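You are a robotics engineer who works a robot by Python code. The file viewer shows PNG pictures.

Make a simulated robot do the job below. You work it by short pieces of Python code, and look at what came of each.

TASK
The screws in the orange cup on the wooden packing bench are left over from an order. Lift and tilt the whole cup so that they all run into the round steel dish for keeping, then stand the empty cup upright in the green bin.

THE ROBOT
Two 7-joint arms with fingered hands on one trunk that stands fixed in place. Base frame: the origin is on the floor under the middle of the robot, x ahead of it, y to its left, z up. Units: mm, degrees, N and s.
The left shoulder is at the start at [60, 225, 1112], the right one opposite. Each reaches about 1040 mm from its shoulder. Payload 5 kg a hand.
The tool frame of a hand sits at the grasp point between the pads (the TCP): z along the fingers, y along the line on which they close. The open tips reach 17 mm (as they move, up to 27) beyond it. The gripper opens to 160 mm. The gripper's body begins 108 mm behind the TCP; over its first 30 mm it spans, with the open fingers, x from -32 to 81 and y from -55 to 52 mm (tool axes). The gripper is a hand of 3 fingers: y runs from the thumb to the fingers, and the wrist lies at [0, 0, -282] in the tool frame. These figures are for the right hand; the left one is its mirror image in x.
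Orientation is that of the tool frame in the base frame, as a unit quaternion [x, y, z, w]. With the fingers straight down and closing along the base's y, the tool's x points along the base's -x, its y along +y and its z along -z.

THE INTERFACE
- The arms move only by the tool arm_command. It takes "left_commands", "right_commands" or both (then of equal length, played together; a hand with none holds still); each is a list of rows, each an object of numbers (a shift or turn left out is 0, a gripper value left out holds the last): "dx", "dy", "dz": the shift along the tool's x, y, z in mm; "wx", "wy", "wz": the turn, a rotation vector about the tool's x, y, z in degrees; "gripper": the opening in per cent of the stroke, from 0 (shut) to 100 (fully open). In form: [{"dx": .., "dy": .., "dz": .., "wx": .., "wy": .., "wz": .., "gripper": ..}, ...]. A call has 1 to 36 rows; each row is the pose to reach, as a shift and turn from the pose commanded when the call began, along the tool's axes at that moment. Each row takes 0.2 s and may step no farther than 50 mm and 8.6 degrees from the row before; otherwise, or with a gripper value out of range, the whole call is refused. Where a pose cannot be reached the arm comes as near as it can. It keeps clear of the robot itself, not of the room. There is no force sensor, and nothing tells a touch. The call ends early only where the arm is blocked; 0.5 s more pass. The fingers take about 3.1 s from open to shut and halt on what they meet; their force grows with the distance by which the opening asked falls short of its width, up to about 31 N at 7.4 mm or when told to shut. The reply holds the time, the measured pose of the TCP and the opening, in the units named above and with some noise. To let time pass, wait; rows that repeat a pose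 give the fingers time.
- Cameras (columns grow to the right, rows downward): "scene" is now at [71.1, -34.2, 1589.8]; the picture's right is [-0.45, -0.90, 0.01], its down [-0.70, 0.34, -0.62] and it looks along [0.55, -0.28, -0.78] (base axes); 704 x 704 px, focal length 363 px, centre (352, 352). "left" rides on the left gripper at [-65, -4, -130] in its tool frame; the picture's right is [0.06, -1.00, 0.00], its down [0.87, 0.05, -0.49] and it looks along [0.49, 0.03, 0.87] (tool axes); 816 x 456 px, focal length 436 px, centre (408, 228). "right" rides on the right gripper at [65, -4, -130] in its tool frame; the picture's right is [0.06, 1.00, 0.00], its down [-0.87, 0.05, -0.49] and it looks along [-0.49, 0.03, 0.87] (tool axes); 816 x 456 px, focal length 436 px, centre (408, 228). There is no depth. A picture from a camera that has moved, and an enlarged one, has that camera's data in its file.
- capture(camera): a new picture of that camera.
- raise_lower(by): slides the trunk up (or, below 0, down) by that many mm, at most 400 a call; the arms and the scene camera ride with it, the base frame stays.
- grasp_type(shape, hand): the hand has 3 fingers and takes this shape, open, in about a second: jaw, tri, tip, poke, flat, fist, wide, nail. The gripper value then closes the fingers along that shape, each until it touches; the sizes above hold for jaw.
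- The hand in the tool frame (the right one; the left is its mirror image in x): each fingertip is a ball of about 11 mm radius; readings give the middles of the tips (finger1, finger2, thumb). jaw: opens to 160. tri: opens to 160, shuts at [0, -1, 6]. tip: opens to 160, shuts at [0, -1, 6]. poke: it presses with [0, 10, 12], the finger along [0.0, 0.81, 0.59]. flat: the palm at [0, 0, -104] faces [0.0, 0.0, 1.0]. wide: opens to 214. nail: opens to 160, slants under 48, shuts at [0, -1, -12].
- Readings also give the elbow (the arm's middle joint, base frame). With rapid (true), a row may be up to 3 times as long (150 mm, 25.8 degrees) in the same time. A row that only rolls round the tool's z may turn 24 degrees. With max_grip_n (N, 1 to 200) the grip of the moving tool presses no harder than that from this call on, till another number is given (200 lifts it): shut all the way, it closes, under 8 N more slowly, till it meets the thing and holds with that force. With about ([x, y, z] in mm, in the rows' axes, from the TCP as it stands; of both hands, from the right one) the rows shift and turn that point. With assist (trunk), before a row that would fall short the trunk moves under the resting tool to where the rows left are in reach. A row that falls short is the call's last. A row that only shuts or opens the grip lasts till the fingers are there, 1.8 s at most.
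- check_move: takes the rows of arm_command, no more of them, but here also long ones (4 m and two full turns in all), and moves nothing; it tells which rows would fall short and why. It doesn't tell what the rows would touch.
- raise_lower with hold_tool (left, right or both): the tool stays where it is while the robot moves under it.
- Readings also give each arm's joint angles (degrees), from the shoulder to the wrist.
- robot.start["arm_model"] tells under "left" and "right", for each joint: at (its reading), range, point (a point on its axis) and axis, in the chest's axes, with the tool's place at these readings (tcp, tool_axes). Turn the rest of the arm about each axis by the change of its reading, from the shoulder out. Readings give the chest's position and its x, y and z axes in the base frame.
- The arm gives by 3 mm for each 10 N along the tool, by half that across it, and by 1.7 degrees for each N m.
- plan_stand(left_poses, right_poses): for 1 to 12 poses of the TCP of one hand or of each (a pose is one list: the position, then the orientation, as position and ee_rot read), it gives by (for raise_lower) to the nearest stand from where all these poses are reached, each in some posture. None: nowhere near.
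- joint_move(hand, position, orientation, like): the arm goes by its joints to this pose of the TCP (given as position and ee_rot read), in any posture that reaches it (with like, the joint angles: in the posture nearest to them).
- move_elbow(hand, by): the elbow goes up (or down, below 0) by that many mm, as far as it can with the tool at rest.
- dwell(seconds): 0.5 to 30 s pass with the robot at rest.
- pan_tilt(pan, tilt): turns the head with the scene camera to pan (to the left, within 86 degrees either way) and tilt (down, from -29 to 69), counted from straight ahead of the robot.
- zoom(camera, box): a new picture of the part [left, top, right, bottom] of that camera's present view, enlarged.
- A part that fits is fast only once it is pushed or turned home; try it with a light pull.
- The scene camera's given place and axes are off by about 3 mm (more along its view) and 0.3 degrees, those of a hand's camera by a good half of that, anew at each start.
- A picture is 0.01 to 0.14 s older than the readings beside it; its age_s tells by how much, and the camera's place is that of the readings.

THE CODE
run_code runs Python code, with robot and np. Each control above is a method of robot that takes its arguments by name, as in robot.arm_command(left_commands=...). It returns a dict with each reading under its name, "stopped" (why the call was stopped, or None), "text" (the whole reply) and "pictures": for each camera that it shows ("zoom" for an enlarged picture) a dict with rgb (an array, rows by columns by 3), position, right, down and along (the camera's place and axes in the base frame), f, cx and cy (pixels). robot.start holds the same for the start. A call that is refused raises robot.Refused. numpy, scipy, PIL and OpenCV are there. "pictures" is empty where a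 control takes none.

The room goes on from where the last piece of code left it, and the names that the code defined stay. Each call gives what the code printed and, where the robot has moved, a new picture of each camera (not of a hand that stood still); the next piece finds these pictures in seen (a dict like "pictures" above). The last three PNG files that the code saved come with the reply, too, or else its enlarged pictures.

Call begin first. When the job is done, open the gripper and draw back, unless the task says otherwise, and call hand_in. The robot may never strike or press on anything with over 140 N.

Request:
begin()

```text
The code runs in /workdir/runs/start0.
clock: 0.0
left_position: [527.5, 86.8, 1242.3]
left_ee_rot: [0.001, 1.0, 0.0, 0.0]
left_opening: 160.0
left_shape: jaw
left_fingertips: [[-15.4, 90.6, 6.4], [15.5, 90.8, 5.8], [0.2, -92.2, 5.2]]
left_joint angles: [-34.8, 17.8, -3.7, 82.3, -51.5, 108.9, 87.5]
left_elbow: [191.0, 266.3, 1491.4]
right_position: [563.7, -405.0, 1281.4]
right_ee_rot: [0.0, 1.0, -0.001, 0.0]
right_opening: 159.7
right_shape: jaw
right_fingertips: [[15.3, 90.1, 6.8], [-15.1, 90.1, 7.5], [-0.7, -91.9, 5.7]]
right_joint angles: [2.2, 14.0, 1.0, 63.8, -63.8, 124.0, -138.7]
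right_elbow: [192.6, -361.7, 1468.2]
trunk travel left (down, up): [-500.0, 90.0]
chest position: [23.5, -0.6, 1116.9]
chest axes: [[0.9998, 0.0, -0.021], [0.0, 1.0, 0.0001], [0.021, -0.0001, 0.9998]]
head pan, tilt: [-26.4, 50.4]
at 0 s; pictures: scene, right, left
```

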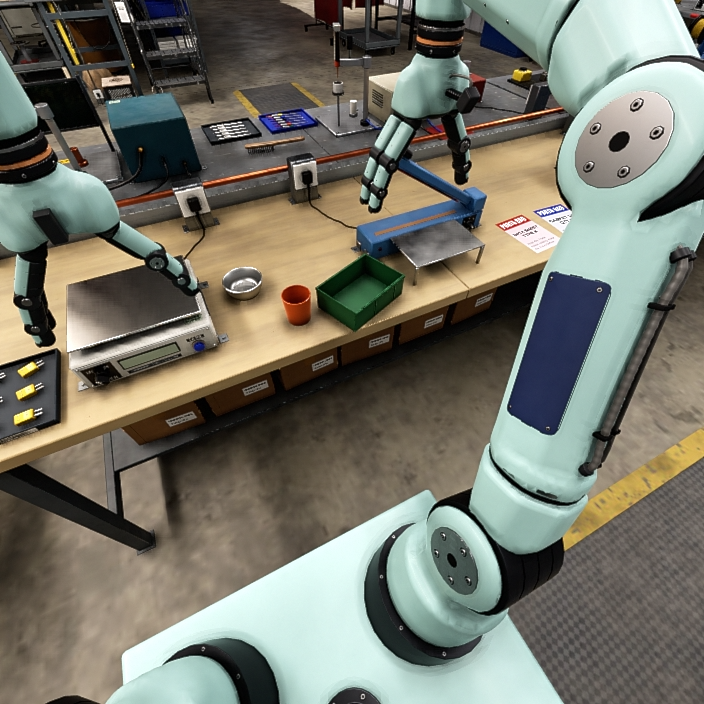

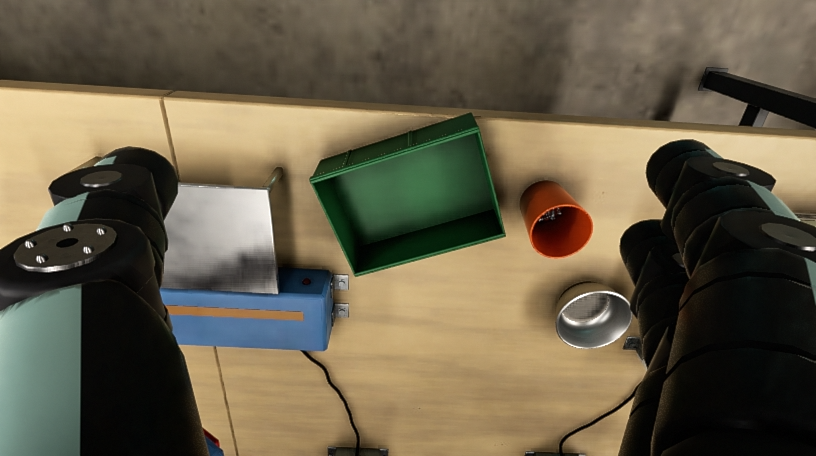

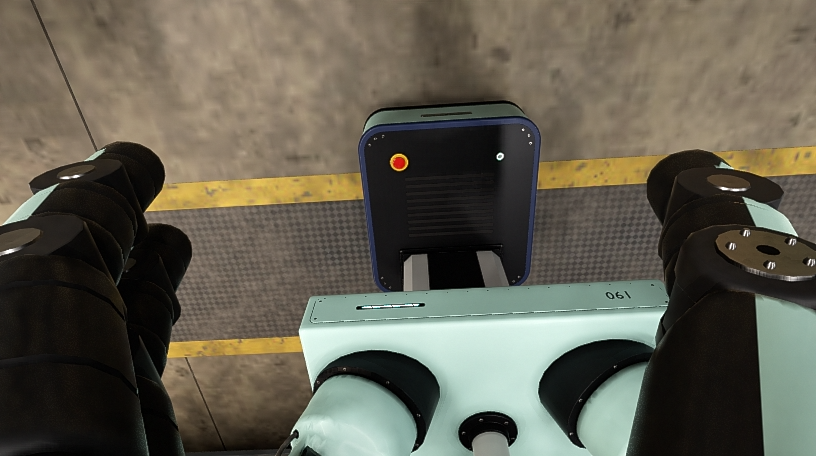

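```python
import json
from PIL import Image
print(robot.start.keys())
for k,v in robot.start['pictures'].items():
    print(k,{a:b for a,b in v.items() if a!='rgb'})
print(robot.start['arm_model'])
z=robot.zoom(camera='scene',box=[205,225,425,345]); print(z['text'])
Image.fromarray(z['pictures']['zoom']['rgb']).save('a.png')
z2=robot.zoom(camera='right',box=[480,160,680,360]); print(z2['text'])
Image.fromarray(z2['pictures']['zoom']['rgb']).save('b.png')
z3=robot.zoom(camera='right',box=[290,90,530,300])
Image.fromarray(z3['pictures']['zoom']['rgb']).save('c.png')
for q in (z,z2,z3): print({a:b for a,b in q['pictures']['zoom'].items() if a!='rgb'}, q['pictures']['zoom']['rgb'].shape)
```

```text
dict_keys(['stopped', 'text', 'clock', 'left_position', 'left_ee_rot', 'left_opening', 'left_shape', 'left_fingertips', 'left_joint angles', 'left_elbow', 'right_position', 'right_ee_rot', 'right_opening', 'right_shape', 'right_fingertips', 'right_joint angles', 'right_elbow', 'trunk travel left (down, up)', 'chest position', 'chest axes', 'head pan, tilt', 'pictures', 'arm_model'])
scene {'position': array([  71.1,  -34.2, 1589.8]), 'right': array([-0.4453, -0.8953,  0.0093]), 'down': array([-0.7035,  0.3434, -0.6223]), 'along': array([ 0.554 , -0.2836, -0.7827]), 'f': 362.9, 'cx': 352.0, 'cy': 352.0, 'age_s': 0.027}
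right {'position': array([ 499.6, -408.9, 1411.7]), 'right': array([-6.190e-02,  9.981e-01, -1.000e-04]), 'down': array([0.8693, 0.0539, 0.4914]), 'along': array([ 0.4905,  0.0304, -0.8709]), 'f': 436.3, 'cx': 408.0, 'cy': 228.0, 'age_s': 0.017}
left {'position': array([ 592.6,   84.4, 1373.4]), 'right': array([-0.063 , -0.998 ,  0.0013]), 'down': array([-0.8697,  0.0555,  0.4903]), 'along': array([-0.4894,  0.0297, -0.8716]), 'f': 436.3, 'cx': 408.0, 'cy': 228.0, 'age_s': 0.051}
{'left': {'at': [-34.79, 17.76, -3.69, 82.34, -51.54, 108.85, 87.48], 'range': [[-129.0, 129.0], [-84.0, 118.0], [-147.0, 147.0], [2.0, 147.0], [-164.0, 164.0], [-164.0, 164.0], [-172.0, 172.0]], 'point': [[40.1, 166.3, -163.8], [36.7, 224.9, -3.4], [64.4, 244.5, 112.2], [161.1, 268.4, 378.0], [261.1, 216.9, 418.6], [463.6, 87.8, 425.3], [466.5, 87.8, 355.4]], 'axis': [[-0.0198, 0.343, 0.9392], [0.5764, 0.7714, -0.2696], [-0.2304, -0.1631, -0.9593], [0.5248, 0.8094, -0.2636], [-0.8429, 0.5374, -0.0279], [-0.0582, 0.8653, 0.4979], [-0.0422, 0.0003, 0.9991]], 'slides': [False, False, False, False, False, False, False], 'tcp': [475.5, 87.7, 143.9], 'tool_axes': [[-0.9991, 0.001, -0.0422], [0.001, 1.0, -0.0003], [0.0422, -0.0003, -0.9991]]}, 'right': {'at': [2.24, 14.03, 1.0, 63.85, -63.84, 124.02, -138.66], 'range': [[-129.0, 129.0], [-84.0, 118.0], [-147.0, 147.0], [2.0, 147.0], [-164.0, 164.0], [-164.0, 164.0], [-172.0, 172.0]], 'point': [[40.1, -166.2, -163.8], [36.7, -224.8, -3.4], [63.6, -265.9, 106.6], [164.2, -359.4, 355.0], [265.3, -383.0, 414.3], [499.2, -405.4, 464.8], [502.1, -405.4, 394.9]], 'axis': [[0.0198, 0.3428, -0.9392], [0.0319, 0.9387, 0.3433], [0.2231, -0.3415, 0.913], [0.0149, 0.9377, 0.3471], [0.9732, -0.0932, 0.2101], [0.6707, 0.5715, -0.4728], [0.0417, -0.0002, -0.9991]], 'slides':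 [False, False, False, False, False, False, False], 'tcp': [510.9, -405.5, 183.3], 'tool_axes': [[-0.9992, 0.0005, -0.0417], [0.0005, 1.0, -0.0002], [0.0417, -0.0002, -0.9991]]}}
3.20 times; it has an f, cx and cy of its own
2.28 times; it has an f, cx and cy of its own
{'position': array([  71.1,  -34.2, 1589.8]), 'right': array([-0.4453, -0.8953,  0.0093]), 'down': array([-0.7035,  0.3434, -0.6223]), 'along': array([ 0.554 , -0.2836, -0.7827]), 'f': 1161.4, 'cx': 470.4, 'cy': 566.4, 'age_s': 0.027} (704, 704, 3)
{'position': array([ 499.6, -408.9, 1411.7]), 'right': array([-6.190e-02,  9.981e-01, -1.000e-04]), 'down': array([0.8693, 0.0539, 0.4914]), 'along': array([ 0.4905,  0.0304, -0.8709]), 'f': 994.7, 'cx': 15.8, 'cy': 155.0, 'age_s': 0.017} (456, 816, 3)
{'position': array([ 499.6, -408.9, 1411.7]), 'right': array([-6.190e-02,  9.981e-01, -1.000e-04]), 'down': array([0.8693, 0.0539, 0.4914]), 'along': array([ 0.4905,  0.0304, -0.8709]), 'f': 947.3, 'cx': 403.7, 'cy': 299.7, 'age_s': 0.017} (456, 816, 3)
at 0 s; pictures: a.png, b.png, c.png
```

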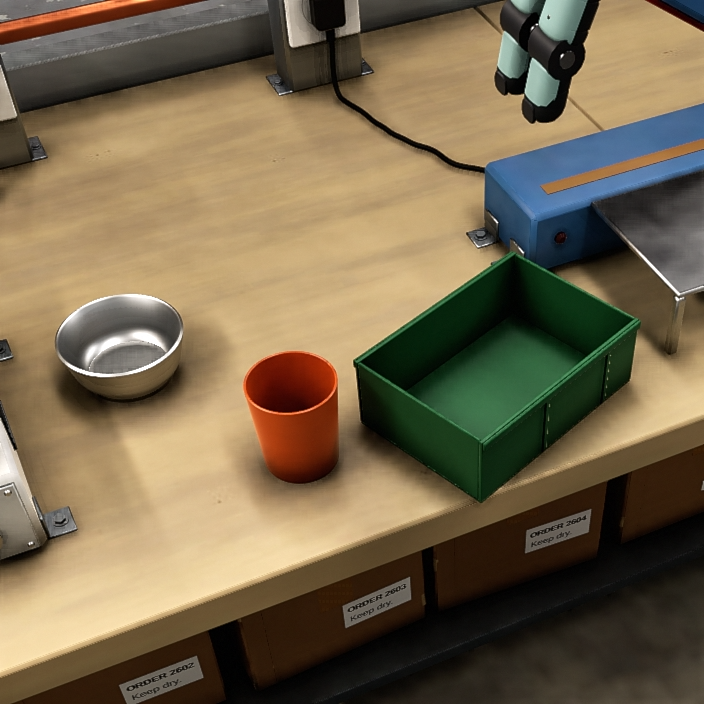

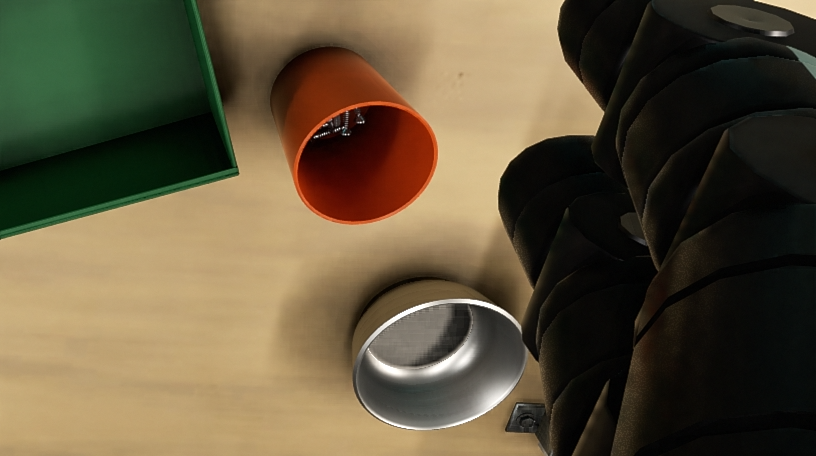

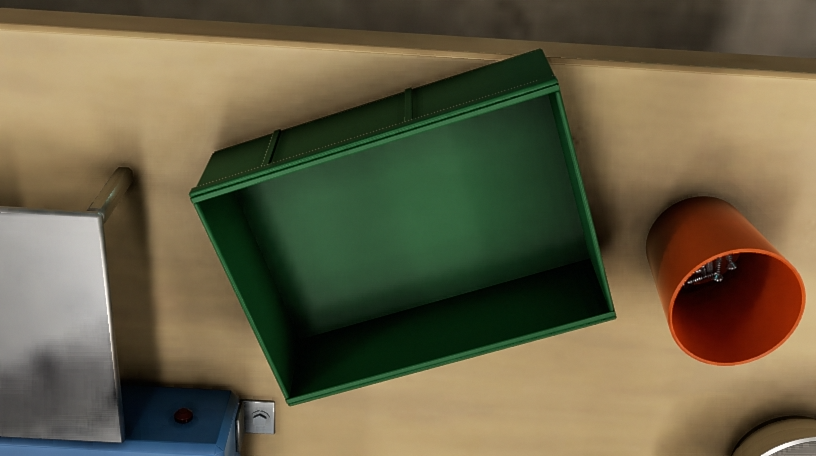

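```python
from scipy.spatial.transform import Rotation as R
from scipy.optimize import least_squares
np.set_printoptions(precision=1,suppress=True)
A=z['pictures']['zoom'];B=z2['pictures']['zoom'];C=z3['pictures']['zoom']
def ray(p,u,v):
    d=np.array(p['along'])+np.array(p['right'])*(u-p['cx'])/p['f']+np.array(p['down'])*(v-p['cy'])/p['f']
    return np.array(p['position']),d/np.linalg.norm(d)
def tri(*obs):
    M=np.zeros((3,3));b=np.zeros(3);rs=[]
    for p,u,v in obs:
        o,d=ray(p,u,v);P=np.eye(3)-np.outer(d,d);M+=P;b+=P@o;rs.append((o,P))
    x=np.linalg.solve(M,b)
    return x,[round(float(np.linalg.norm(P@(x-o))),1) for o,P in rs]
def onz(p,u,v,z):
    o,d=ray(p,u,v);return o+d*(z-o[2])/d[2]
def proj(p,X):
    d=np.array(X)-np.array(p['position']);w=d@np.array(p['along'])
    return np.stack([p['cx']+p['f']*(d@np.array(p['right']))/w,p['cy']+p['f']*(d@np.array(p['down']))/w],-1)
for n,a,c in [('A',(354,362),(616,318)),('B',(513,252),(289,405)),('C',(641,322),(190,193)),('D',(482,444),(559,85)),('Dbot',(481,502),(541,49)),('leg',(672,352),(125,172))]:
    print(n,*tri((A,*a),(C,*c)))
def fitcircle(obs,x0):
    def res(x):
        r=[]
        for p,pts in obs:
            for u,v in pts:
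                q=onz(p,u,v,x[2]);r.append(np.hypot(*(q[:2]-x[:2]))-x[3])
        return r
    s=least_squares(res,x0);return s.x,np.abs(s.fun).max()
print('cup',fitcircle([(A,[(244,384),(292,351),(338,379),(290,413),(260,360),(325,359),(262,408),(322,404)]),(B,[(294,174),(372,101),(438,151),(355,224),(318,127),(420,115),(410,203),(310,208)])],[550,-200,950,37]))
print('dish',fitcircle([(A,[(55,342),(125,294),(184,328),(112,376),(80,306),(165,302),(160,363),(72,367)]),(B,[(353,372),(447,299),(527,352),(428,430),(385,322),(505,315),(490,410),(372,411)])],[650,-200,900,50]))
```

```text
A [ 760.6 -274.4  950.3] [3.3, 3.3]
B [ 830.5 -458.1  952.9] [3.3, 3.3]
C [ 699.4 -511.1  950.8] [3.3, 3.3]
D [ 630.1 -325.7  950.6] [3.1, 3.1]
Dbot [ 630.  -326.1  883.3] [3.0, 3.0]
leg [ 717.5 -564.3  883.3] [4.1, 4.1]
cup (array([ 742.4, -214.4,  966.5,   36.3]), np.float64(3.724192419318655))
dish (array([204849.8, 118197.5,   1472.4, 236339.1]), np.float64(9.789822841092246))
at 0 s; pictures: none, as the robot has not moved
```

```python
state=dict(robot.start)
def upd(r):
    for k,v in r.items():
        if k!='pictures': state[k]=v
    return r
def pose(h='right'):
    return np.array(state[h+'_position'],float),R.from_quat(state[h+'_ee_rot'])
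cmd={h:pose(h) for h in('left','right')}
def rows_for(poses,p0,R0,grip=None):
    rows=[]
    for p,Rr in poses:
        d=R0.inv().apply(np.array(p)-p0);w=np.degrees((R0.inv()*Rr).as_rotvec())
        row=dict(dx=d[0],dy=d[1],dz=d[2],wx=w[0],wy=w[1],wz=w[2])
        row={k:round(float(v),3) for k,v in row.items()}
        if grip is not None: row['gripper']=float(grip)
        rows.append(row)
    return rows
def interp(p0,R0,p1,R1,step=25,astep=5,smooth=True):
    p1=np.array(p1,float);w=(R0.inv()*R1).as_rotvec()
    k=1.5 if smooth else 1
    n=int(max(1,np.ceil(k*np.linalg.norm(p1-p0)/step),np.ceil(k*np.degrees(np.linalg.norm(w))/astep)))
    out=[]
    for i in range(1,n+1):
        t=i/n
        if smooth: t=t*t*(3-2*t)
        out.append((p0+(p1-p0)*t,R0*R.from_rotvec(w*t)))
    return out
def play(poses,h='right',grip=None,**kw):
    r=None
    for i in range(0,len(poses),36):
        ch=poses[i:i+36]
        r=upd(robot.arm_command(**{h+'_commands':rows_for(ch,*cmd[h],grip)},**kw))
        p,Rr=pose(h)
        e=np.linalg.norm(p-ch[-1][0]);ea=np.degrees((Rr.inv()*ch[-1][1]).magnitude())
        if r['stopped'] or e>6 or ea>3:
            print('PROBLEM',r['stopped'],e,ea,r['text']);cmd[h]=pose(h);raise RuntimeError('short')
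        cmd[h]=(np.array(ch[-1][0]),ch[-1][1])
    return r
def move(p,Rr=None,h='right',step=35,astep=7,grip=None,**kw):
    if Rr is None: Rr=cmd[h][1]
    r=play(interp(*cmd[h],p,Rr,step,astep),h,grip,**kw)
    show(h);return r
def show(h='right'):
    print(h,state[h+'_position'],state[h+'_ee_rot'],'open',state[h+'_opening'],'q',state[h+'_joint angles'],'elbow',state[h+'_elbow'],'t',state['clock'])
def cap(c): 
    r=robot.capture(camera=c);return r['pictures'][c]
def zoom(c,box,name=None):
    p=robot.zoom(camera=c,box=box)['pictures']['zoom']
    if name: Image.fromarray(p['rgb']).save(name)
    return p
DOWN=R.from_quat([0,1,0,0])
print(robot.check_move(right_commands=rows_for([(np.array([750,-215,1130]),DOWN)],*cmd['right']))['text'])
r=move([750,-215,1130],DOWN)
print(r['text'])
V1=cap('right')
```

```text
every row is in reach
right fingertips at the last pose, as now bent (base frame): [[735.0, -125.0, 1123.0], [765.0, -125.0, 1123.0], [750.0, -307.0, 1125.0]]
right [750.4, -214.8, 1131.0] [-0.001, 1.0, 0.0, -0.005] open 159.7 q [-8.5, 47.0, 4.0, 42.4, -60.9, 115.1, -118.0] elbow [376.7, -258.9, 1361.2] t 4.0
clock: 4.0
left_position: [526.8, 88.2, 1243.5]
left_ee_rot: [0.001, 1.0, 0.0, -0.001]
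left_opening: 160.0
left_shape: jaw
left_fingertips: [[-15.4, 90.6, 6.4], [15.5, 90.8, 5.8], [0.2, -92.2, 5.2]]
left_joint angles: [-34.8, 17.6, -3.8, 82.7, -51.4, 108.6, 87.5]
left_elbow: [192.4, 267.7, 1492.0]
right_position: [750.4, -214.8, 1131.0]
right_ee_rot: [-0.001, 1.0, 0.0, -0.005]
right_opening: 159.7
right_shape: jaw
right_fingertips: [[15.3, 90.1, 6.8], [-15.1, 90.1, 7.5], [-0.7, -91.9, 5.7]]
right_joint angles: [-8.5, 47.0, 4.0, 42.4, -60.9, 115.1, -118.0]
right_elbow: [376.7, -258.9, 1361.2]
right joints allow a turn about the tool's z of: [310.0, -50.0]
trunk travel left (down, up): [-500.0, 90.0]
chest position: [22.5, 0.3, 1116.8]
chest axes: [[0.9998, 0.0, -0.0209], [0.0, 1.0, 0.0], [0.0209, 0.0, 0.9998]]
head pan, tilt: [-26.4, 50.4]
at 4 s; pictures: scene, right
```

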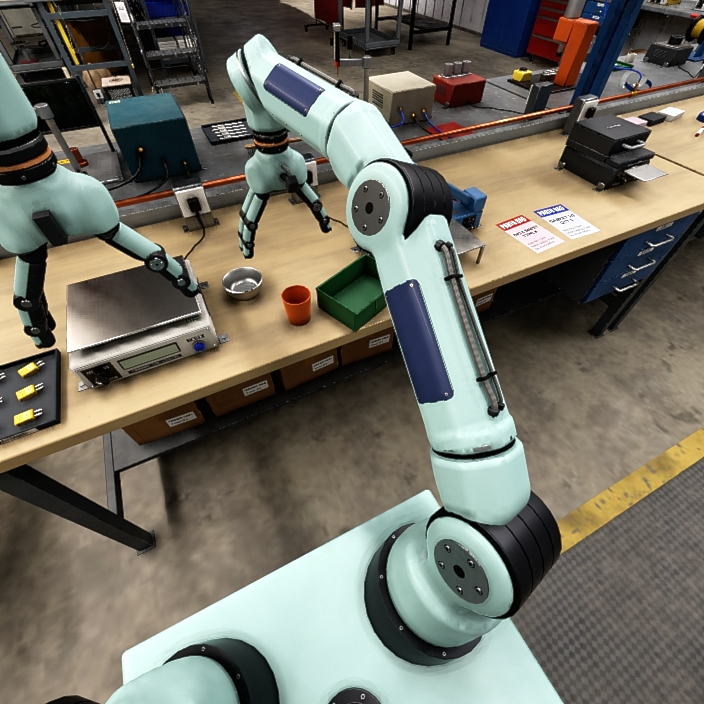

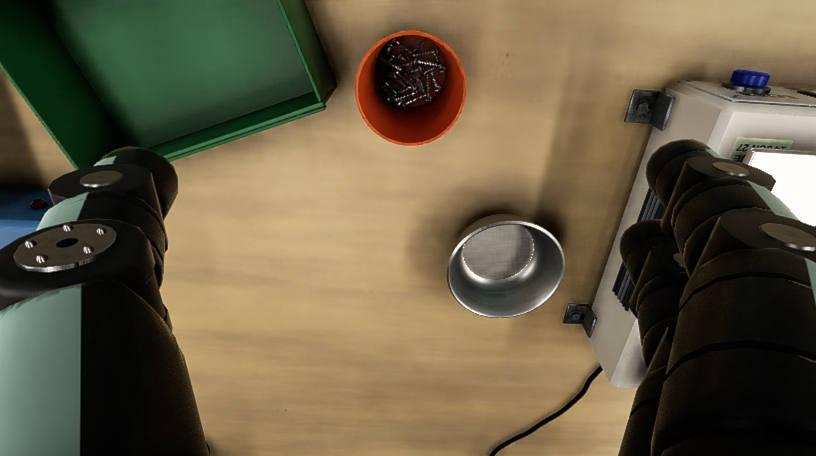

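```python
Z1=zoom('right',[335,15,490,160],'a.png')
Z2=zoom('right',[430,195,585,335],'b.png')
```

```text
at 4 s; pictures: a.png, b.png
```

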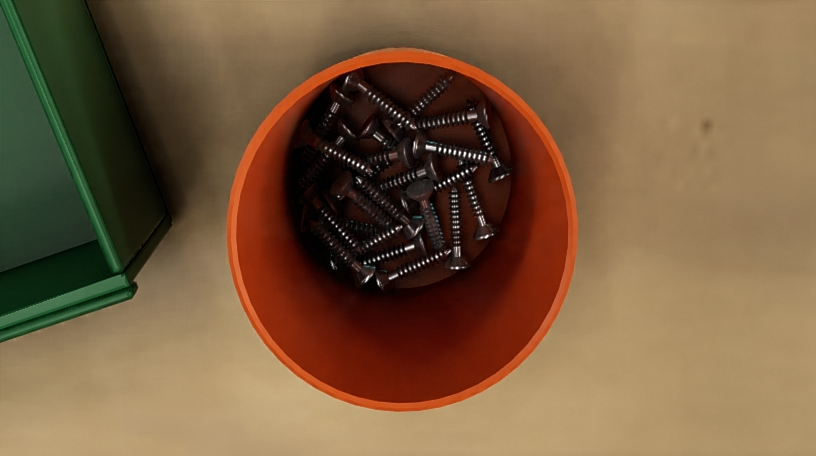

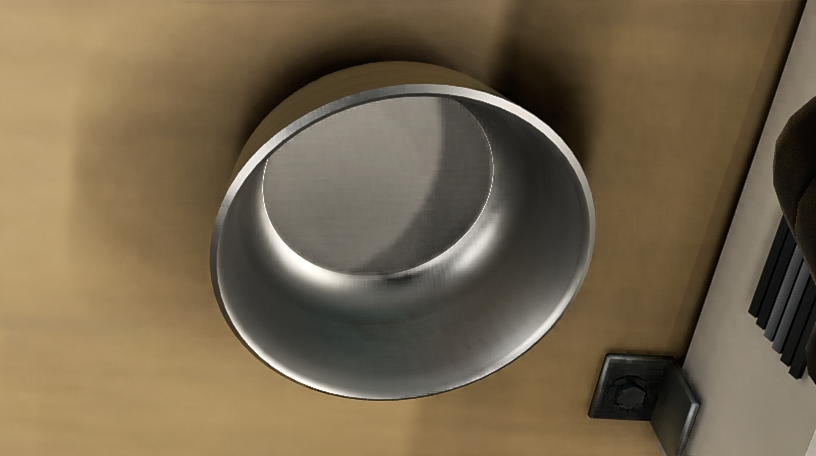

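```python
th=np.linspace(0,2*np.pi,1440)
def circ(x): return np.stack([x[0]+x[3]*np.cos(th),x[1]+x[3]*np.sin(th),x[2]+0*th],-1)
def fitc(obs,x0):
    def res(x):
        r=[]
        for p,pts in obs:
            for u,v in pts:
                o,d=ray(p,u,v);q=onz(p,u,v,x[2]);r.append((np.hypot(*(q[:2]-x[:2]))-x[3])*300/np.linalg.norm(q-o))
        return r
    s=least_squares(res,x0,bounds=(np.array(x0)-60,np.array(x0)+60));return s.x,np.abs(s.fun).max()
cupB=(B,[(294,174),(372,101),(438,151),(355,224),(318,127),(420,115),(410,203),(310,208)])
cupZ=(Z1,[(228,235),(402,48),(578,232),(404,411),(280,104),(525,103),(527,360),(280,358)])
print('cup',fitc([cupB,cupZ],[740,-214,965,37]))
dB=(B,[(353,372),(447,299),(527,352),(428,430),(385,322),(505,315),(490,410),(372,411)])
dZ=(Z2,[(210,258),(425,84),(596,222),(385,400),(270,140),(540,119),(520,352),(260,360)])
print('dish',fitc([dB,dZ],[860,-130,925,50]))
print('dish floor',fitc([(Z2,[(263,185),(493,168),(365,276),(300,252),(450,246),(470,115)]),(B,[(472,315),(410,367),(380,360),(450,355)])],[860,-130,885,30]))
print('binA',tri((C,616,318),(Z1,137,293)))
print('scale bracket',tri((Z2,628,393),(B,526,418)))
print('speck',tri((Z1,707,125),(B,462,75)))
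for n,c in [('A',(616,318)),('B',(289,405)),('C',(190,193)),('D',(559,85))]: print(n,onz(C,*c,951))
print('cup floor',[onz(Z1,u,v,886) for u,v in [(512,180),(400,289),(290,180)]])
print('table edge',onz(C,0,24,883),onz(C,810,72,883))
```

```text
cup (array([ 745.4, -212.3,  966. ,   36.6]), np.float64(0.5104871474349039))
dish (array([ 910.1, -113.7,  927.3,   54.1]), np.float64(0.7819209209668697))
dish floor (array([ 911.7, -112.6,  886.9,   35.1]), np.float64(0.4607152075483691))
binA (array([ 764.4, -271.6,  948.7]), [0.5, 0.5])
scale bracket (array([990.9, -12.9, 884.3]), [1.0, 1.0])
speck (array([ 727.8, -134.2,  883.3]), [0.4, 0.4])
A [ 763.5 -272.5  951. ]
B [ 835.2 -456.6  951. ]
C [ 701.8 -508.8  951. ]
D [ 632.5 -323.6  951. ]
cup floor [array([ 744.2, -183.5,  886. ]), array([ 774.2, -210.8,  886. ]), array([ 747.9, -241.3,  886. ])]
table edge [ 637.2 -623.   883. ] [ 635.9 -170.7  883. ]
at 4 s; pictures: none, as the robot has not moved
```

```python
CUP=np.array([745.4,-212.3,883.]);DISH=np.array([910.5,-113.3,927.3]);TZ=883.
r=play([cmd['right']]*3,grip=45)
r=upd(robot.dwell(seconds=1))
print(state['right_opening'],state['right_fingertips'])
S=zoom('scene',[200,120,360,280])
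from PIL import ImageDraw
im=Image.fromarray(S['rgb']);d=ImageDraw.Draw(im)
p,Rr=pose()
for t in state['right_fingertips']+[[0,0,0],[0,0,-108],[0,0,-282]]:
    u,v=proj(S,p+Rr.apply(t));d.ellipse([u-4,v-4,u+4,v+4],fill='red')
im.save('a.png')
M=robot.start['arm_model']
def fk(q,h='right',pts=False):
    m=M[h];Rr=R.identity();t=np.zeros(3);P=[]
    for i in range(7):
        a=np.array(m['axis'][i]);a=a/np.linalg.norm(a);c=np.array(m['point'][i])
        P.append(Rr.apply(c)+t)
        Ri=R.from_rotvec(a*np.radians(q[i]-m['at'][i]))
        t=t+Rr.apply(c-Ri.apply(c));Rr=Rr*Ri
    Ca=np.array(state['chest axes']).T;cp=np.array(state['chest position'])
    p=Ca@(Rr.apply(m['tcp'])+t)+cp;Ro=R.from_matrix(Ca@Rr.as_matrix()@np.array(m['tool_axes']).T)
    if pts: return p,Ro,[Ca@x+cp for x in P]
    return p,Ro
pp,rr=fk(state['right_joint angles']);print(pp,rr.as_quat()*100,p)
```

```text
71.7 [[14.6, 45.9, 6.1], [-14.9, 45.9, 6.0], [-0.6, -48.3, 4.6]]
[ 724.8 -213.8 1141.9] [ -0.1 100.    0.    0.5] [ 750.4 -214.9 1131.1]
at 8 s; pictures: scene, right, a.png
```

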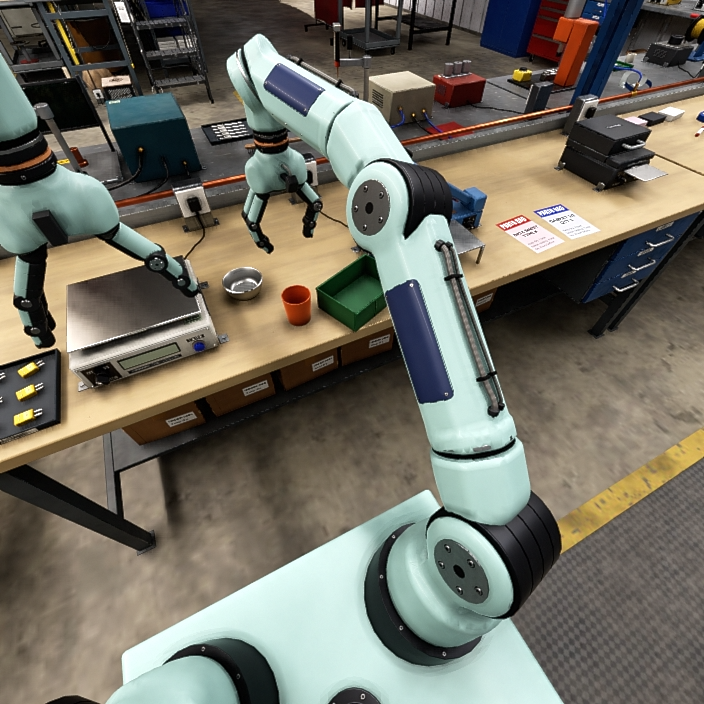

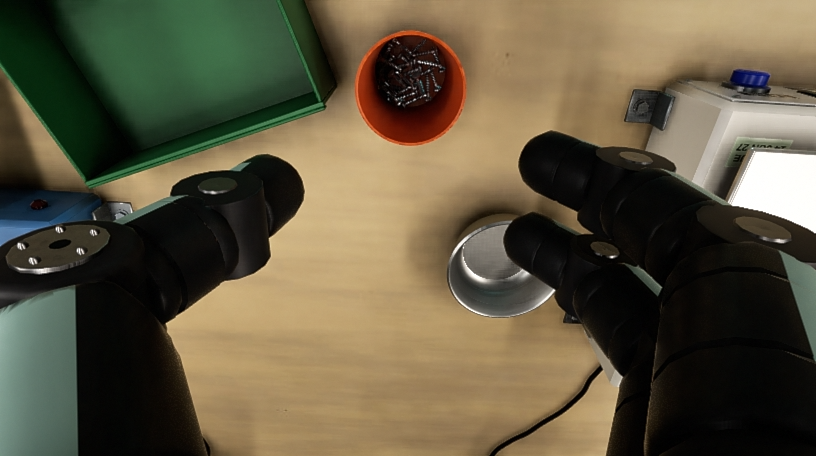

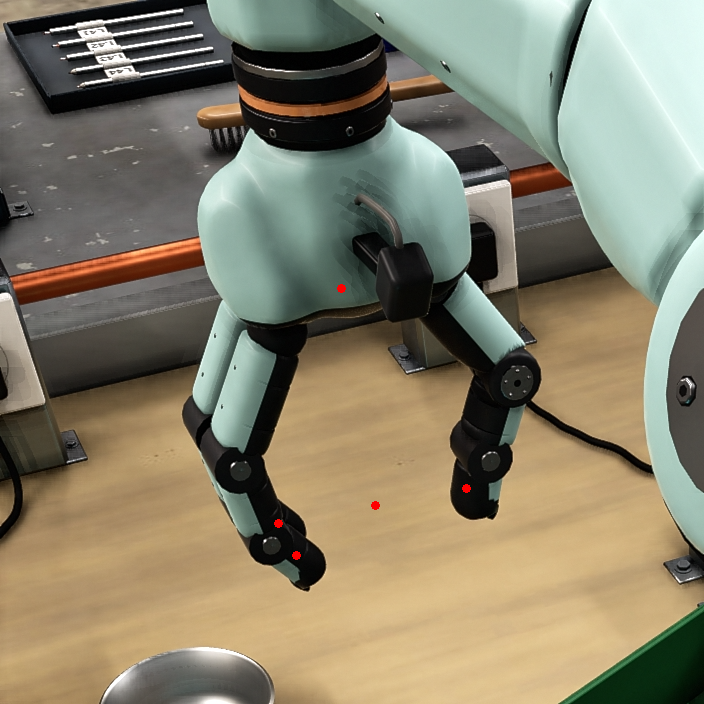

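```python
p,Rr=pose()
def ontool(P,u,v,x):
    o,d=ray(P,u,v);o=Rr.inv().apply(o-p);d=Rr.inv().apply(d);return o+d*(x-o[0])/d[0]
for n,u,v,x in [('thumb mid',517,382,14),('thumb dist',490,461,12),('f1 mid',240,470,28),('f1 dist',272,546,26),('f1 base',275,335,20),('thumb base',450,285,5)]:
    print(n,ontool(S,u,v,x))
W=cap('right')
for n,u,v,x in [('thumb mid',60,245,14),('thumb dist',217,185,12),('f1 mid',762,228,28),('f1 dist',636,158,26)]:
    print(n,ontool(W,u,v,x))
for n,u,v,x in [('thumb mid open',66,243,14),('thumb dist',101,178,12),('f1 mid',795,236,28),('f1 dist',730,169,26)]:
    print(n,ontool(V1,u,v,x))
print('scale', tri((V1,730,112),(robot.start['pictures']['scene'],214,323)), onz(V1,645,106,885))
```

```text
thumb mid [ 14.  -73.8 -53.5]
thumb dist [ 12.  -57.4 -15.3]
f1 mid [ 28.   65.8 -53.1]
f1 dist [ 26.   58.8 -10.4]
f1 base [  20.    37.1 -105. ]
thumb base [   5.   -48.5 -101.6]
thumb mid [ 14.  -72.8 -52. ]
thumb dist [ 12.  -55.  -14.1]
f1 mid [ 28.   69.6 -53.9]
f1 dist [26.  65.2 -9.6]
thumb mid open [ 14.  -72.2 -50.9]
thumb dist [ 12.  -87.9 -13.6]
f1 mid [ 28.   74.8 -56. ]
f1 dist [ 26.   90.6 -13.5]
scale (array([740.5,  -4.4, 965.3]), [7.4, 7.4]) [761.1 -10.8 885. ]
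at 8 s; pictures: none, as the robot has not moved
```

```python
OFF=np.array([25.5,-0.8,-10.])
def hand(yaw,el,roll=0):
    y,e=np.radians([yaw,el])
    zz=np.array([np.cos(e)*np.cos(y),np.cos(e)*np.sin(y),-np.sin(e)])
    xx=np.array([np.sin(e)*np.cos(y),np.sin(e)*np.sin(y),np.cos(e)])
    return R.from_matrix(np.stack([xx,np.cross(zz,xx),zz],1))*R.from_rotvec([0,0,np.radians(roll)])
def ik(p,Rr,q0,h='right',reg=0.05):
    lo,hi=np.array(M[h]['range']).T
    q0=np.clip(q0,lo+1,hi-1)
    def res(q):
        a,b=fk(q,h);return np.r_[a+OFF-p,np.degrees((b.inv()*Rr).as_rotvec())*4,reg*(q-q0)]
    s=least_squares(res,q0,bounds=(lo,hi),max_nfev=60);return s.x,np.linalg.norm(s.fun[:6])
AL=15;GY=-40;GH=44
RG=hand(GY,AL);dG=np.array([np.cos(np.radians(GY)),np.sin(np.radians(GY)),0])
PG=CUP+[0,0,GH]-3*dG
print(PG,RG.as_quat()*1000)
rng=np.random.default_rng(0);sols=[]
lo,hi=np.array(M['right']['range']).T
for i in range(30):
    q,e=ik(PG,RG,rng.uniform(lo,hi)*0.8,reg=0.01)
    if e<1:
        print(q,fk(q,pts=True)[2][3]);sols.append(q)
```

```text
[ 743.1 -210.4  927. ] [ 745.5 -271.3  572.   208.2]
[-72.1 118.  -87.9 109.9  81.7  12.5 103.6] [ 204.9  145.8 1045.6]
[  -4.7   60.1   16.   109.9 -164.   113.9 -159.7] [ 423.8 -243.8 1284.5]
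[ 117.9  -84.   120.6  109.9 -104.5   34.2 -104.8] [ 276.5   86.6 1249.9]
[ -43.8   65.4  -32.8  109.9 -125.5   67.7 -122.7] [ 347.2  -39.5 1326.4]
[ -38.4   62.7  -25.8  109.9 -130.5   74.9 -127.4] [ 362.   -71.8 1331.4]
[ -46.7   67.3  -36.7  109.9 -122.7   63.4 -120.1] [ 338.3  -21.  1321.4]
[ -70.8  107.3  -79.5  109.9  -44.     2.4 -132.6] [ 220.5  145.4 1113.3]
[ -16.1   58.5    1.9  109.9   91.1 -100.9   95.1] [ 407.5 -189.5 1313.4]
[-37.5  62.3 -24.6 109.9  91.4 -76.1  94.6] [ 364.3  -77.1 1331.8]
[-20.5  58.6  -3.5 109.9  91.2 -96.   95. ] [ 400.  -167.5 1321.1]
[124.5 -74.9 131.2 109.9  92.1 -48.8  93.6] [ 307.    37.9 1293.3]
[120.8 -79.5 125.5 109.9  92.5 -41.1  93.2] [ 290.9   64.8 1272.3]
[-42.4  64.6 -30.9 109.9  91.5 -69.6  94.4] [ 351.3  -48.2 1328.2]
[117.9 -84.  120.6 109.9  93.  -34.2  92.7] [ 276.5   86.7 1249.9]
[-41.9  64.3 -30.3 109.9  91.5 -70.3  94.4] [ 352.6  -51.2 1328.8]
[ 117.9  -84.   120.6  109.9 -104.5   34.2 -104.8] [ 276.5   86.6 1249.9]
[   6.9   64.5   30.7  109.9   91.1 -128.5   95.7] [ 435.8 -297.4 1238. ]
[ -10.3   59.     9.1  109.9   91.1 -107.5   95.2] [ 416.4 -217.6 1300.4]
[ 35.8 108.9  80.8 109.9  87.8 164.   93.5] [ 388.  -356.5  919.6]
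[  36.8  118.    87.9  109.9   34.3 -151.2   40.2] [ 365.8 -329.5  872.3]
[ -71.1  108.9  -80.7  109.9 -164.    -1.9   -9.4] [ 217.7  146.5 1103.2]
at 8 s; pictures: none, as the robot has not moved
```

```python
# cup in the tool frame (nominal)
cb_t=RG.inv().apply(CUP-PG);ca_t=RG.inv().apply([0,0,1])
H=83.;RT=36.6;RB=31.
def cup_pts(p,Rr):
    b=p+Rr.apply(cb_t);a=Rr.apply(ca_t)
    e1=np.cross(a,Rr.apply([0,1,0]));e1/=np.linalg.norm(e1);e2=np.cross(a,e1)
    t=np.linspace(0,2*np.pi,72,endpoint=False)
    return np.concatenate([b+a*h+(RB+(RT-RB)*h/H)*(np.outer(np.cos(t),e1)+np.outer(np.sin(t),e2)) for h in np.linspace(0,H,29)])
def hand_spheres(w=45):
    out=[]
    def seg(a,b,r0,r1):
        for t in np.linspace(0,1,5): out.append((*(np.array(a)*(1-t)+np.array(b)*t),r0*(1-t)+r1*t))
    for x,s in((15,1),(-15,1),(0,-1)):
        seg((x,s*w,6),(x,s*(w*.75+24),-13),11,14);seg((x,s*(w*.75+24),-13),(x,s*73,-53),14,18);seg((x,s*73,-53),(x,s*42,-105),18,16)
    for zz in(-130,-160):
        for y in(-25,0,25): out.append((0,y,zz,38))
    out.append((65,-4,-135,25))
    for zz in(-200,-240,-282): out.append((0,0,zz,48))
    return np.array(out)
def d_dish(P):
    r=np.hypot(P[:,0]-DISH[0],P[:,1]-DISH[1]);best=np.full(len(P),1e9)
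    for rr,zz in[(54,927.3),(52,927.3),(53,918),(51,918),(51,908),(49,908),(47,898),(44,898),(40,888)]:
        best=np.minimum(best,np.hypot(r-rr,P[:,2]-zz))
    return best
BIN=np.array([[764,-272],[835,-456.6],[701.8,-508.8],[632.5,-323.6]])
def d_bin(P):
    best=np.full(len(P),1e9)
    for i in range(4):
        a,b=BIN[i],BIN[(i+1)%4];t=np.clip((P[:,:2]-a)@(b-a)/((b-a)@(b-a)),0,1)
        dd=np.linalg.norm(P[:,:2]-(a+np.outer(t,b-a)),axis=1)
        best=np.minimum(best,np.hypot(dd,np.maximum(P[:,2]-951,0)))
    return best
def clear(p,Rr,w=45):
    s=hand_spheres(w);c=p+Rr.apply(s[:,:3]);cp=cup_pts(p,Rr)
    return dict(cup_dish=d_dish(cp).min(),cup_tab=cp[:,2].min()-TZ,cup_bin=d_bin(cp).min(),h_dish=(d_dish(c)-s[:,3]).min(),h_tab=(c[:,2]-s[:,3]).min()-TZ,h_bin=(d_bin(c)-s[:,3]).min())
def pour_pose(yaw,el,roll,lipz,back):
    Rr=hand(yaw,el,roll);a=Rr.apply(ca_t);hd=a[:2]/np.linalg.norm(a[:2])
    dn=np.array([0,0,-1.])+a*a[2];dn/=np.linalg.norm(dn)
    lip=Rr.apply(cb_t)+a*H+dn*RT
    tgt=np.r_[DISH[:2]-back*hd,lipz]
    return tgt-lip,Rr,np.degrees(np.arccos(a[2])),np.degrees(np.arctan2(a[1],a[0]))
print('grasp',{k:round(v) for k,v in clear(PG,RG,61).items()})
q=np.array([-16,58,2,110,91,-101,95.])
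for roll,lz in[(-45,990),(-60,968),(-75,952),(-90,941),(-100,936),(-110,932),(-120,928),(-130,926),(-140,926),(-150,926),(-160,926)]:
    p,Rr,tilt,az=pour_pose(0,18,roll,lz,18)
    q,e=ik(p,Rr,q)
    print(roll,p,round(tilt),round(az),{k:round(v) for k,v in clear(p,Rr).items()},q,round(e))
```

```text
grasp {'cup_dish': 104, 'cup_tab': 0, 'cup_bin': 27, 'h_dish': 69, 'h_tab': 17, 'h_bin': 16}
-45 [ 911.2 -185.1  987. ] 43 93 {'cup_dish': 21, 'cup_tab': 50, 'cup_bin': 132, 'h_dish': 10, 'h_tab': 53, 'h_bin': 80} [-15.5  51.  -18.1  96.8  20.4 -44.   44.7] 0
-60 [ 915.7 -184.1  978.3] 57 97 {'cup_dish': 18, 'cup_tab': 45, 'cup_bin': 137, 'h_dish': -8, 'h_tab': 34, 'h_bin': 75} [-19.   53.5 -23.7  95.6  18.3 -43.5  35.9] 0
-75 [ 919.5 -179.6  975. ] 71 100 {'cup_dish': 15, 'cup_tab': 48, 'cup_bin': 143, 'h_dish': -13, 'h_tab': 23, 'h_bin': 72} [-23.   56.  -29.6  94.6  16.7 -42.7  27.1] 0
-90 [ 922.5 -172.   975.3] 85 104 {'cup_dish': 13, 'cup_tab': 57, 'cup_bin': 152, 'h_dish': -7, 'h_tab': 21, 'h_bin': 73} [-27.4  58.6 -35.7  93.8  15.2 -41.6  18.5] 0
-100 [ 923.9 -165.6  976.6] 95 107 {'cup_dish': 14, 'cup_tab': 53, 'cup_bin': 159, 'h_dish': -5, 'h_tab': 24, 'h_bin': 76} [-30.4  60.5 -39.7  93.4  14.2 -40.8  12.9] 0
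-110 [ 924.8 -158.2  977.9] 104 111 {'cup_dish': 15, 'cup_tab': 49, 'cup_bin': 165, 'h_dish': -2, 'h_tab': 28, 'h_bin': 80} [-33.3  62.6 -43.8  93.   13.2 -39.9   7.5] 0
-120 [ 925.  -150.3  977.9] 112 115 {'cup_dish': 16, 'cup_tab': 45, 'cup_bin': 172, 'h_dish': 0, 'h_tab': 33, 'h_bin': 85} [-36.2  65.  -47.8  92.7  12.2 -39.3   2.5] 0
-130 [ 924.6 -142.2  978.8] 121 121 {'cup_dish': 18, 'cup_tab': 43, 'cup_bin': 177, 'h_dish': 4, 'h_tab': 41, 'h_bin': 90} [-39.   67.5 -51.7  92.6  11.  -38.6  -2.4] 0
-140 [ 923.5 -134.2  980.4] 129 127 {'cup_dish': 22, 'cup_tab': 43, 'cup_bin': 180, 'h_dish': 11, 'h_tab': 51, 'h_bin': 96} [-41.6  70.  -55.5  92.6   9.5 -38.   -7.1] 0
-150 [ 921.7 -126.9  981. ] 136 136 {'cup_dish': 23, 'cup_tab': 43, 'cup_bin': 180, 'h_dish': 18, 'h_tab': 59, 'h_bin': 102} [-44.1  72.6 -59.2  92.7   8.  -37.6 -11.5] 0
-160 [ 919.5 -120.8  980.9] 142 148 {'cup_dish': 22, 'cup_tab': 43, 'cup_bin': 178, 'h_dish': 25, 'h_tab': 55, 'h_bin': 107} [-46.3  75.4 -62.7  93.    6.3 -37.5 -15.8] 0
at 8 s; pictures: none, as the robot has not moved
```

```python
from scipy.optimize import brentq
def roll_for(el,tilt):
    f=lambda r: np.degrees(np.arccos(hand(0,el,r).apply(ca_t)[2]))-tilt
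    if f(0)*f(-180)>0: return None
    return brentq(f,-180,0)
def minlip(yaw,el,roll,back,m=7):
    for lz in range(915,1010,2):
        p,Rr,tilt,az=pour_pose(yaw,el,roll,lz,back)
        if min(clear(p,Rr).values())>=m: return lz,round(az)
for GH in (44,38):
    PG=CUP+[0,0,GH]-3*dG;cb_t=RG.inv().apply(CUP-PG)
    print('GH',GH)
    for tilt in(70,80,90,100,110,120,130,140):
        s=''
        for el in(18,25,35,45,55):
            ro=roll_for(el,tilt)
            s+=f' | el{el} '+('--' if ro is None else f'r{ro:.0f} {minlip(0,el,ro,20)}')
        print(tilt,s)
```

```text
GH 44
70  | el18 r-73 (977, 100) | el25 r-75 (971, 98) | el35 r-76 (961, 95) | el45 r-77 (955, 91) | el55 r-76 (945, 88)
80  | el18 r-84 (969, 103) | el25 r-86 (963, 102) | el35 r-88 (953, 101) | el45 r-91 (945, 101) | el55 r-94 (939, 102)
90  | el18 r-95 (959, 106) | el25 r-97 (953, 107) | el35 r-101 (943, 108) | el45 r-106 (935, 111) | el55 r-112 (933, 117)
100  | el18 r-106 (949, 109) | el25 r-109 (943, 112) | el35 r-114 (935, 116) | el45 r-121 (927, 123) | el55 r-134 (927, 135)
110  | el18 r-117 (939, 114) | el25 r-121 (933, 118) | el35 r-128 (925, 126) | el45 r-140 (921, 139) | el55 r-180 (921, 180)
120  | el18 r-129 (929, 120) | el25 r-134 (923, 127) | el35 r-145 (915, 140) | el45 r-180 (915, 180) | el55 --
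130  | el18 r-142 (921, 129) | el25 r-149 (915, 140) | el35 r-180 (915, 180) | el45 -- | el55 --
140  | el18 r-157 (915, 144) | el25 r-180 (915, 180) | el35 -- | el45 -- | el55 --
GH 38
70  | el18 r-73 (977, 100) | el25 r-75 (971, 98) | el35 r-76 (961, 95) | el45 r-77 (949, 91) | el55 r-76 (945, 88)
80  | el18 r-84 (967, 103) | el25 r-86 (959, 102) | el35 r-88 (949, 101) | el45 r-91 (939, 101) | el55 r-94 (939, 102)
90  | el18 r-95 (955, 106) | el25 r-97 (947, 107) | el35 r-101 (935, 108) | el45 r-106 (933, 111) | el55 r-112 (933, 117)
100  | el18 r-106 (943, 109) | el25 r-109 (935, 112) | el35 r-114 (927, 116) | el45 r-121 (927, 123) | el55 r-134 (927, 135)
110  | el18 r-117 (931, 114) | el25 r-121 (925, 118) | el35 r-128 (921, 126) | el45 r-140 (921, 139) | el55 r-180 (921, 180)
120  | el18 r-129 (923, 120) | el25 r-134 (917, 127) | el35 r-145 (915, 140) | el45 r-180 (915, 180) | el55 --
130  | el18 r-142 (915, 129) | el25 r-149 (915, 140) | el35 r-180 (915, 180) | el45 -- | el55 --
140  | el18 r-157 (915, 144) | el25 r-180 (915, 180) | el35 -- | el45 -- | el55 --
at 8 s; pictures: none, as the robot has not moved
```

```python
def lookpose(cam,target,h='left',spin=0):
    al=np.array(target,float)-cam;al/=np.linalg.norm(al)
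    yaw=np.degrees(np.arctan2(al[1],al[0]));el=np.degrees(np.arcsin(-al[2]))
    if h=='left':
        Rr=hand(yaw,el+29.4,0);return np.array(cam)-Rr.apply([-65,-4,-130]),Rr
    Rr=hand(yaw,el+29.4,180);return np.array(cam)-Rr.apply([65,-4,-130]),Rr
pl,Rl=lookpose(np.array([800,270,1290.]),[900,-130,920])
print(pl,Rl.as_quat()*1000)
ps=interp(*cmd['left'],pl,Rl,60,12,False)
print(robot.check_move(left_commands=rows_for(ps,*cmd['left']))['text'])
print(ik(pl,Rl,np.array(state['left_joint angles']),'left'))
```

```text
[ 821.2  168.9 1187.7] [ 777.7 -607.2  128.   100. ]
left hand would fall short: row 7, 8, 9 (row 7: the arm is stretched; short by 34.0 mm and 11.0 degrees; no clear posture reaches the last pose from here; it does with the tool turned by [7.0, -28.0, 10.0] degrees about the base axes; with assist the robot looks for a place from which the rows are in reach)
left fingertips at the last pose, as now bent (base frame): [[728.0, 160.0, 1177.0], [734.0, 133.0, 1187.0], [908.0, 191.0, 1183.0]]
(array([ -8.2,  58.5,  -8.7,  12. , -38.7, 125.4, 154.7]), np.float64(24.900801140452916))
at 8 s; pictures: scene
```

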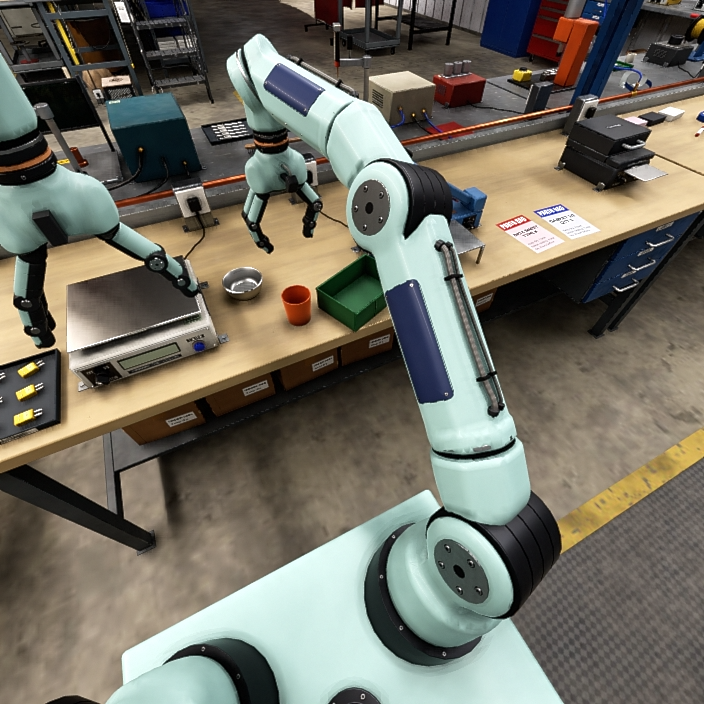

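```python
for cam in ([760,280,1230],[800,270,1200],[740,260,1250],[850,280,1180]):
    pl,Rl=lookpose(np.array(cam,float),[900,-130,920])
    ps=interp(*cmd['left'],pl,Rl,60,12,False)
    print(cam,pl,ik(pl,Rl,np.array(state['left_joint angles']),'left'),robot.check_move(left_commands=rows_for(ps,*cmd['left']))['text'][:150])
r=upd(robot.pan_tilt(pan=5,tilt=42))
```

```text
[760, 280, 1230] [ 793.   170.9 1139.7] (array([ -8.8,  47.2, -13.8,  41.8, -17.5, 101.2, 165.6]), np.float64(0.06629262808168253)) every row is in reach
left fingertips at the last pose, as now bent (base frame): [[701.0, 153.0, 1128.0], [710.0, 128.0, 1141.0], [878.0, 200.0, 1136
[800, 270, 1200] [ 824.3  156.4 1112.5] (array([ -3.7,  60.4,  -2.7,  19.6, -30.1, 114.5, 158.4]), np.float64(0.4626889008500253)) left hand would fall short: row 8, 9 (row 8: the arm is stretched; short by 11.0 mm and 3.0 degrees; the last pose is in reach with the trunk moved by
[740, 260, 1250] [ 778.   156.8 1154.9] (array([-13.8,  44. , -17.5,  46.8, -17.4,  98.7, 171.7]), np.float64(0.06585134188093437)) every row is in reach
left fingertips at the last pose, as now bent (base frame): [[687.0, 134.0, 1144.0], [698.0, 109.0, 1155.0], [862.0, 192.0, 1151
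[850, 280, 1180] [ 860.4  161.4 1096.6] (array([ -1.3,  65.7,  -0.9,  11.9, -28.9, 114.8, 151. ]), np.float64(26.317535009532488)) left hand would fall short: row 6, 7, 8, 9 (row 6: the arm is stretched; short by 7.0 mm and 2.0 degrees; no clear posture reaches the last pose from
at 9 s; pictures: scene
```

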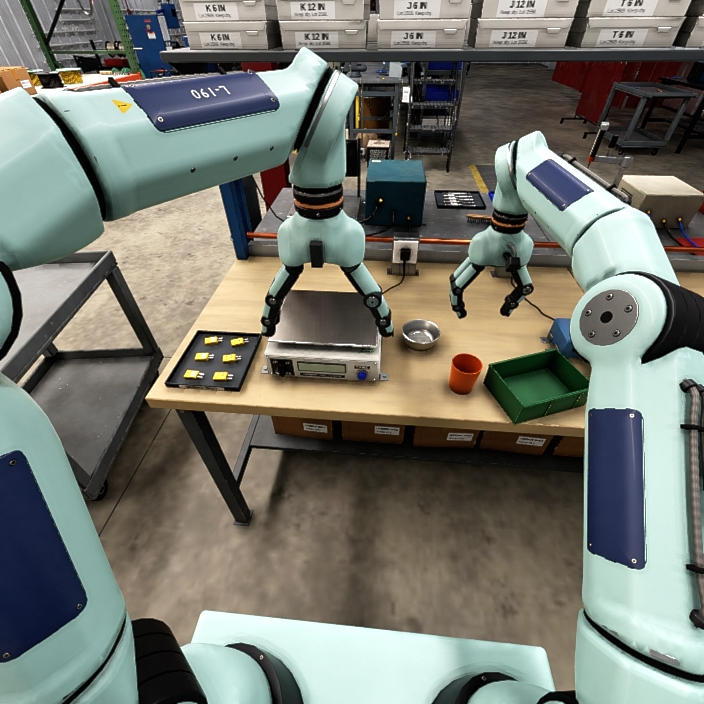

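```python
pl,Rl=lookpose(np.array([770,310,1230.]),[900,-130,920])
move(pl,Rl,h='left')
r=upd(robot.pan_tilt(pan=-14,tilt=42))
move([640,-215,1200],DOWN)
GH=41;PG=CUP+[0,0,GH]-3*dG;cb_t=RG.inv().apply(CUP-PG)
PRE=PG-110*dG+[0,0,220]
print(PRE,ik(PRE,RG,np.array([-10,45,5,110,91,-100,95.])))
q=np.array([-10,45,5,110,91,-100,95.])
plan=[(40,25,1000),(55,30,980),(70,35,962),(80,38,950),(90,40,940),(100,38,934),(110,33,929),(120,27,925),(130,20,924),(138,16,924)]
for tilt,el,lz in plan:
    p,Rr,tl,az=pour_pose(-25,el,roll_for(el,tilt),lz,20);q,e=ik(p,Rr,q)
    s=hand_spheres();c=p+Rr.apply(s[:,:3]);dsc=(np.linalg.norm(c-np.clip(c,[730,-5,0],[1060,320,975]),axis=1)-s[:,3]).min()
    print(tilt,p,round(az),{k:round(v) for k,v in clear(p,Rr).items()},'scale',round(dsc),q,round(e))
```

```text
left [797.1, 199.1, 1141.8] [0.778, -0.586, 0.176, 0.143] open 160.0 q [-5.1, 50.0, -13.7, 34.0, -18.7, 109.2, 157.2] elbow [390.1, 283.9, 1333.0] t 14.5
right [638.0, -214.6, 1199.7] [0.001, 1.0, -0.001, 0.002] open 71.7 q [-10.5, 25.6, 6.0, 69.7, -57.1, 108.4, -107.7] elbow [267.4, -304.1, 1450.5] t 17.2
[ 658.8 -139.7 1144. ] (array([ -27.1,   35.1,   13.4,  116.9,  114.4, -110.2,   80.9]), np.float64(0.02729366084045571))
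40 [ 868.6 -176.6  992. ] 59 {'cup_dish': 26, 'cup_tab': 57, 'cup_bin': 97, 'h_dish': 22, 'h_tab': 66, 'h_bin': 101} scale 75 [ -9.1  51.6   8.9  93.7  77.1 -68.1  13.8] 0
55 [ 873.2 -179.8  987. ] 63 {'cup_dish': 28, 'cup_tab': 54, 'cup_bin': 98, 'h_dish': 11, 'h_tab': 54, 'h_bin': 120} scale 86 [ -8.1  51.1   9.7  90.7  82.2 -63.  -11.3] 0
70 [ 882.9 -180.4  983.5] 70 {'cup_dish': 24, 'cup_tab': 56, 'cup_bin': 104, 'h_dish': 9, 'h_tab': 48, 'h_bin': 133} scale 96 [ -6.5  51.7  12.   85.7  89.2 -59.8 -39.7] 0
80 [ 892.  -178.8  980.5] 76 {'cup_dish': 19, 'cup_tab': 58, 'cup_bin': 111, 'h_dish': 8, 'h_tab': 46, 'h_bin': 122} scale 86 [ -5.3  53.   14.   81.3  94.2 -59.1 -59.8] 0
90 [ 902.6 -174.8  978.6] 85 {'cup_dish': 15, 'cup_tab': 57, 'cup_bin': 124, 'h_dish': 10, 'h_tab': 47, 'h_bin': 112} scale 75 [ -4.4  54.9  16.2  76.8  97.9 -59.7 -79.3] 0
100 [ 911.3 -168.   979.4] 93 {'cup_dish': 14, 'cup_tab': 51, 'cup_bin': 138, 'h_dish': 11, 'h_tab': 49, 'h_bin': 107} scale 60 [ -5.2  56.3  15.9  75.5  95.6 -60.4 -90.2] 0
110 [ 915.9 -159.3  979.7] 99 {'cup_dish': 15, 'cup_tab': 46, 'cup_bin': 151, 'h_dish': 12, 'h_tab': 51, 'h_bin': 106} scale 42 [ -7.   57.5  13.8  77.1  88.9 -61.8 -92.6] 0
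120 [ 917.4 -149.7  979.5] 104 {'cup_dish': 16, 'cup_tab': 42, 'cup_bin': 161, 'h_dish': 13, 'h_tab': 53, 'h_bin': 107} scale 26 [ -9.2  59.   11.2  79.3  81.7 -65.  -91.6] 0
130 [ 916.3 -140.1  980.6] 107 {'cup_dish': 20, 'cup_tab': 41, 'cup_bin': 169, 'h_dish': 15, 'h_tab': 56, 'h_bin': 109} scale 17 [-11.6  61.    8.2  81.4  75.5 -70.5 -88.5] 0
138 [ 915.5 -132.   981.2] 111 {'cup_dish': 21, 'cup_tab': 41, 'cup_bin': 175, 'h_dish': 19, 'h_tab': 54, 'h_bin': 111} scale 15 [-13.3  62.6   6.   81.7  73.3 -74.1 -90.4] 0
at 17 s; pictures: scene, right, left
```

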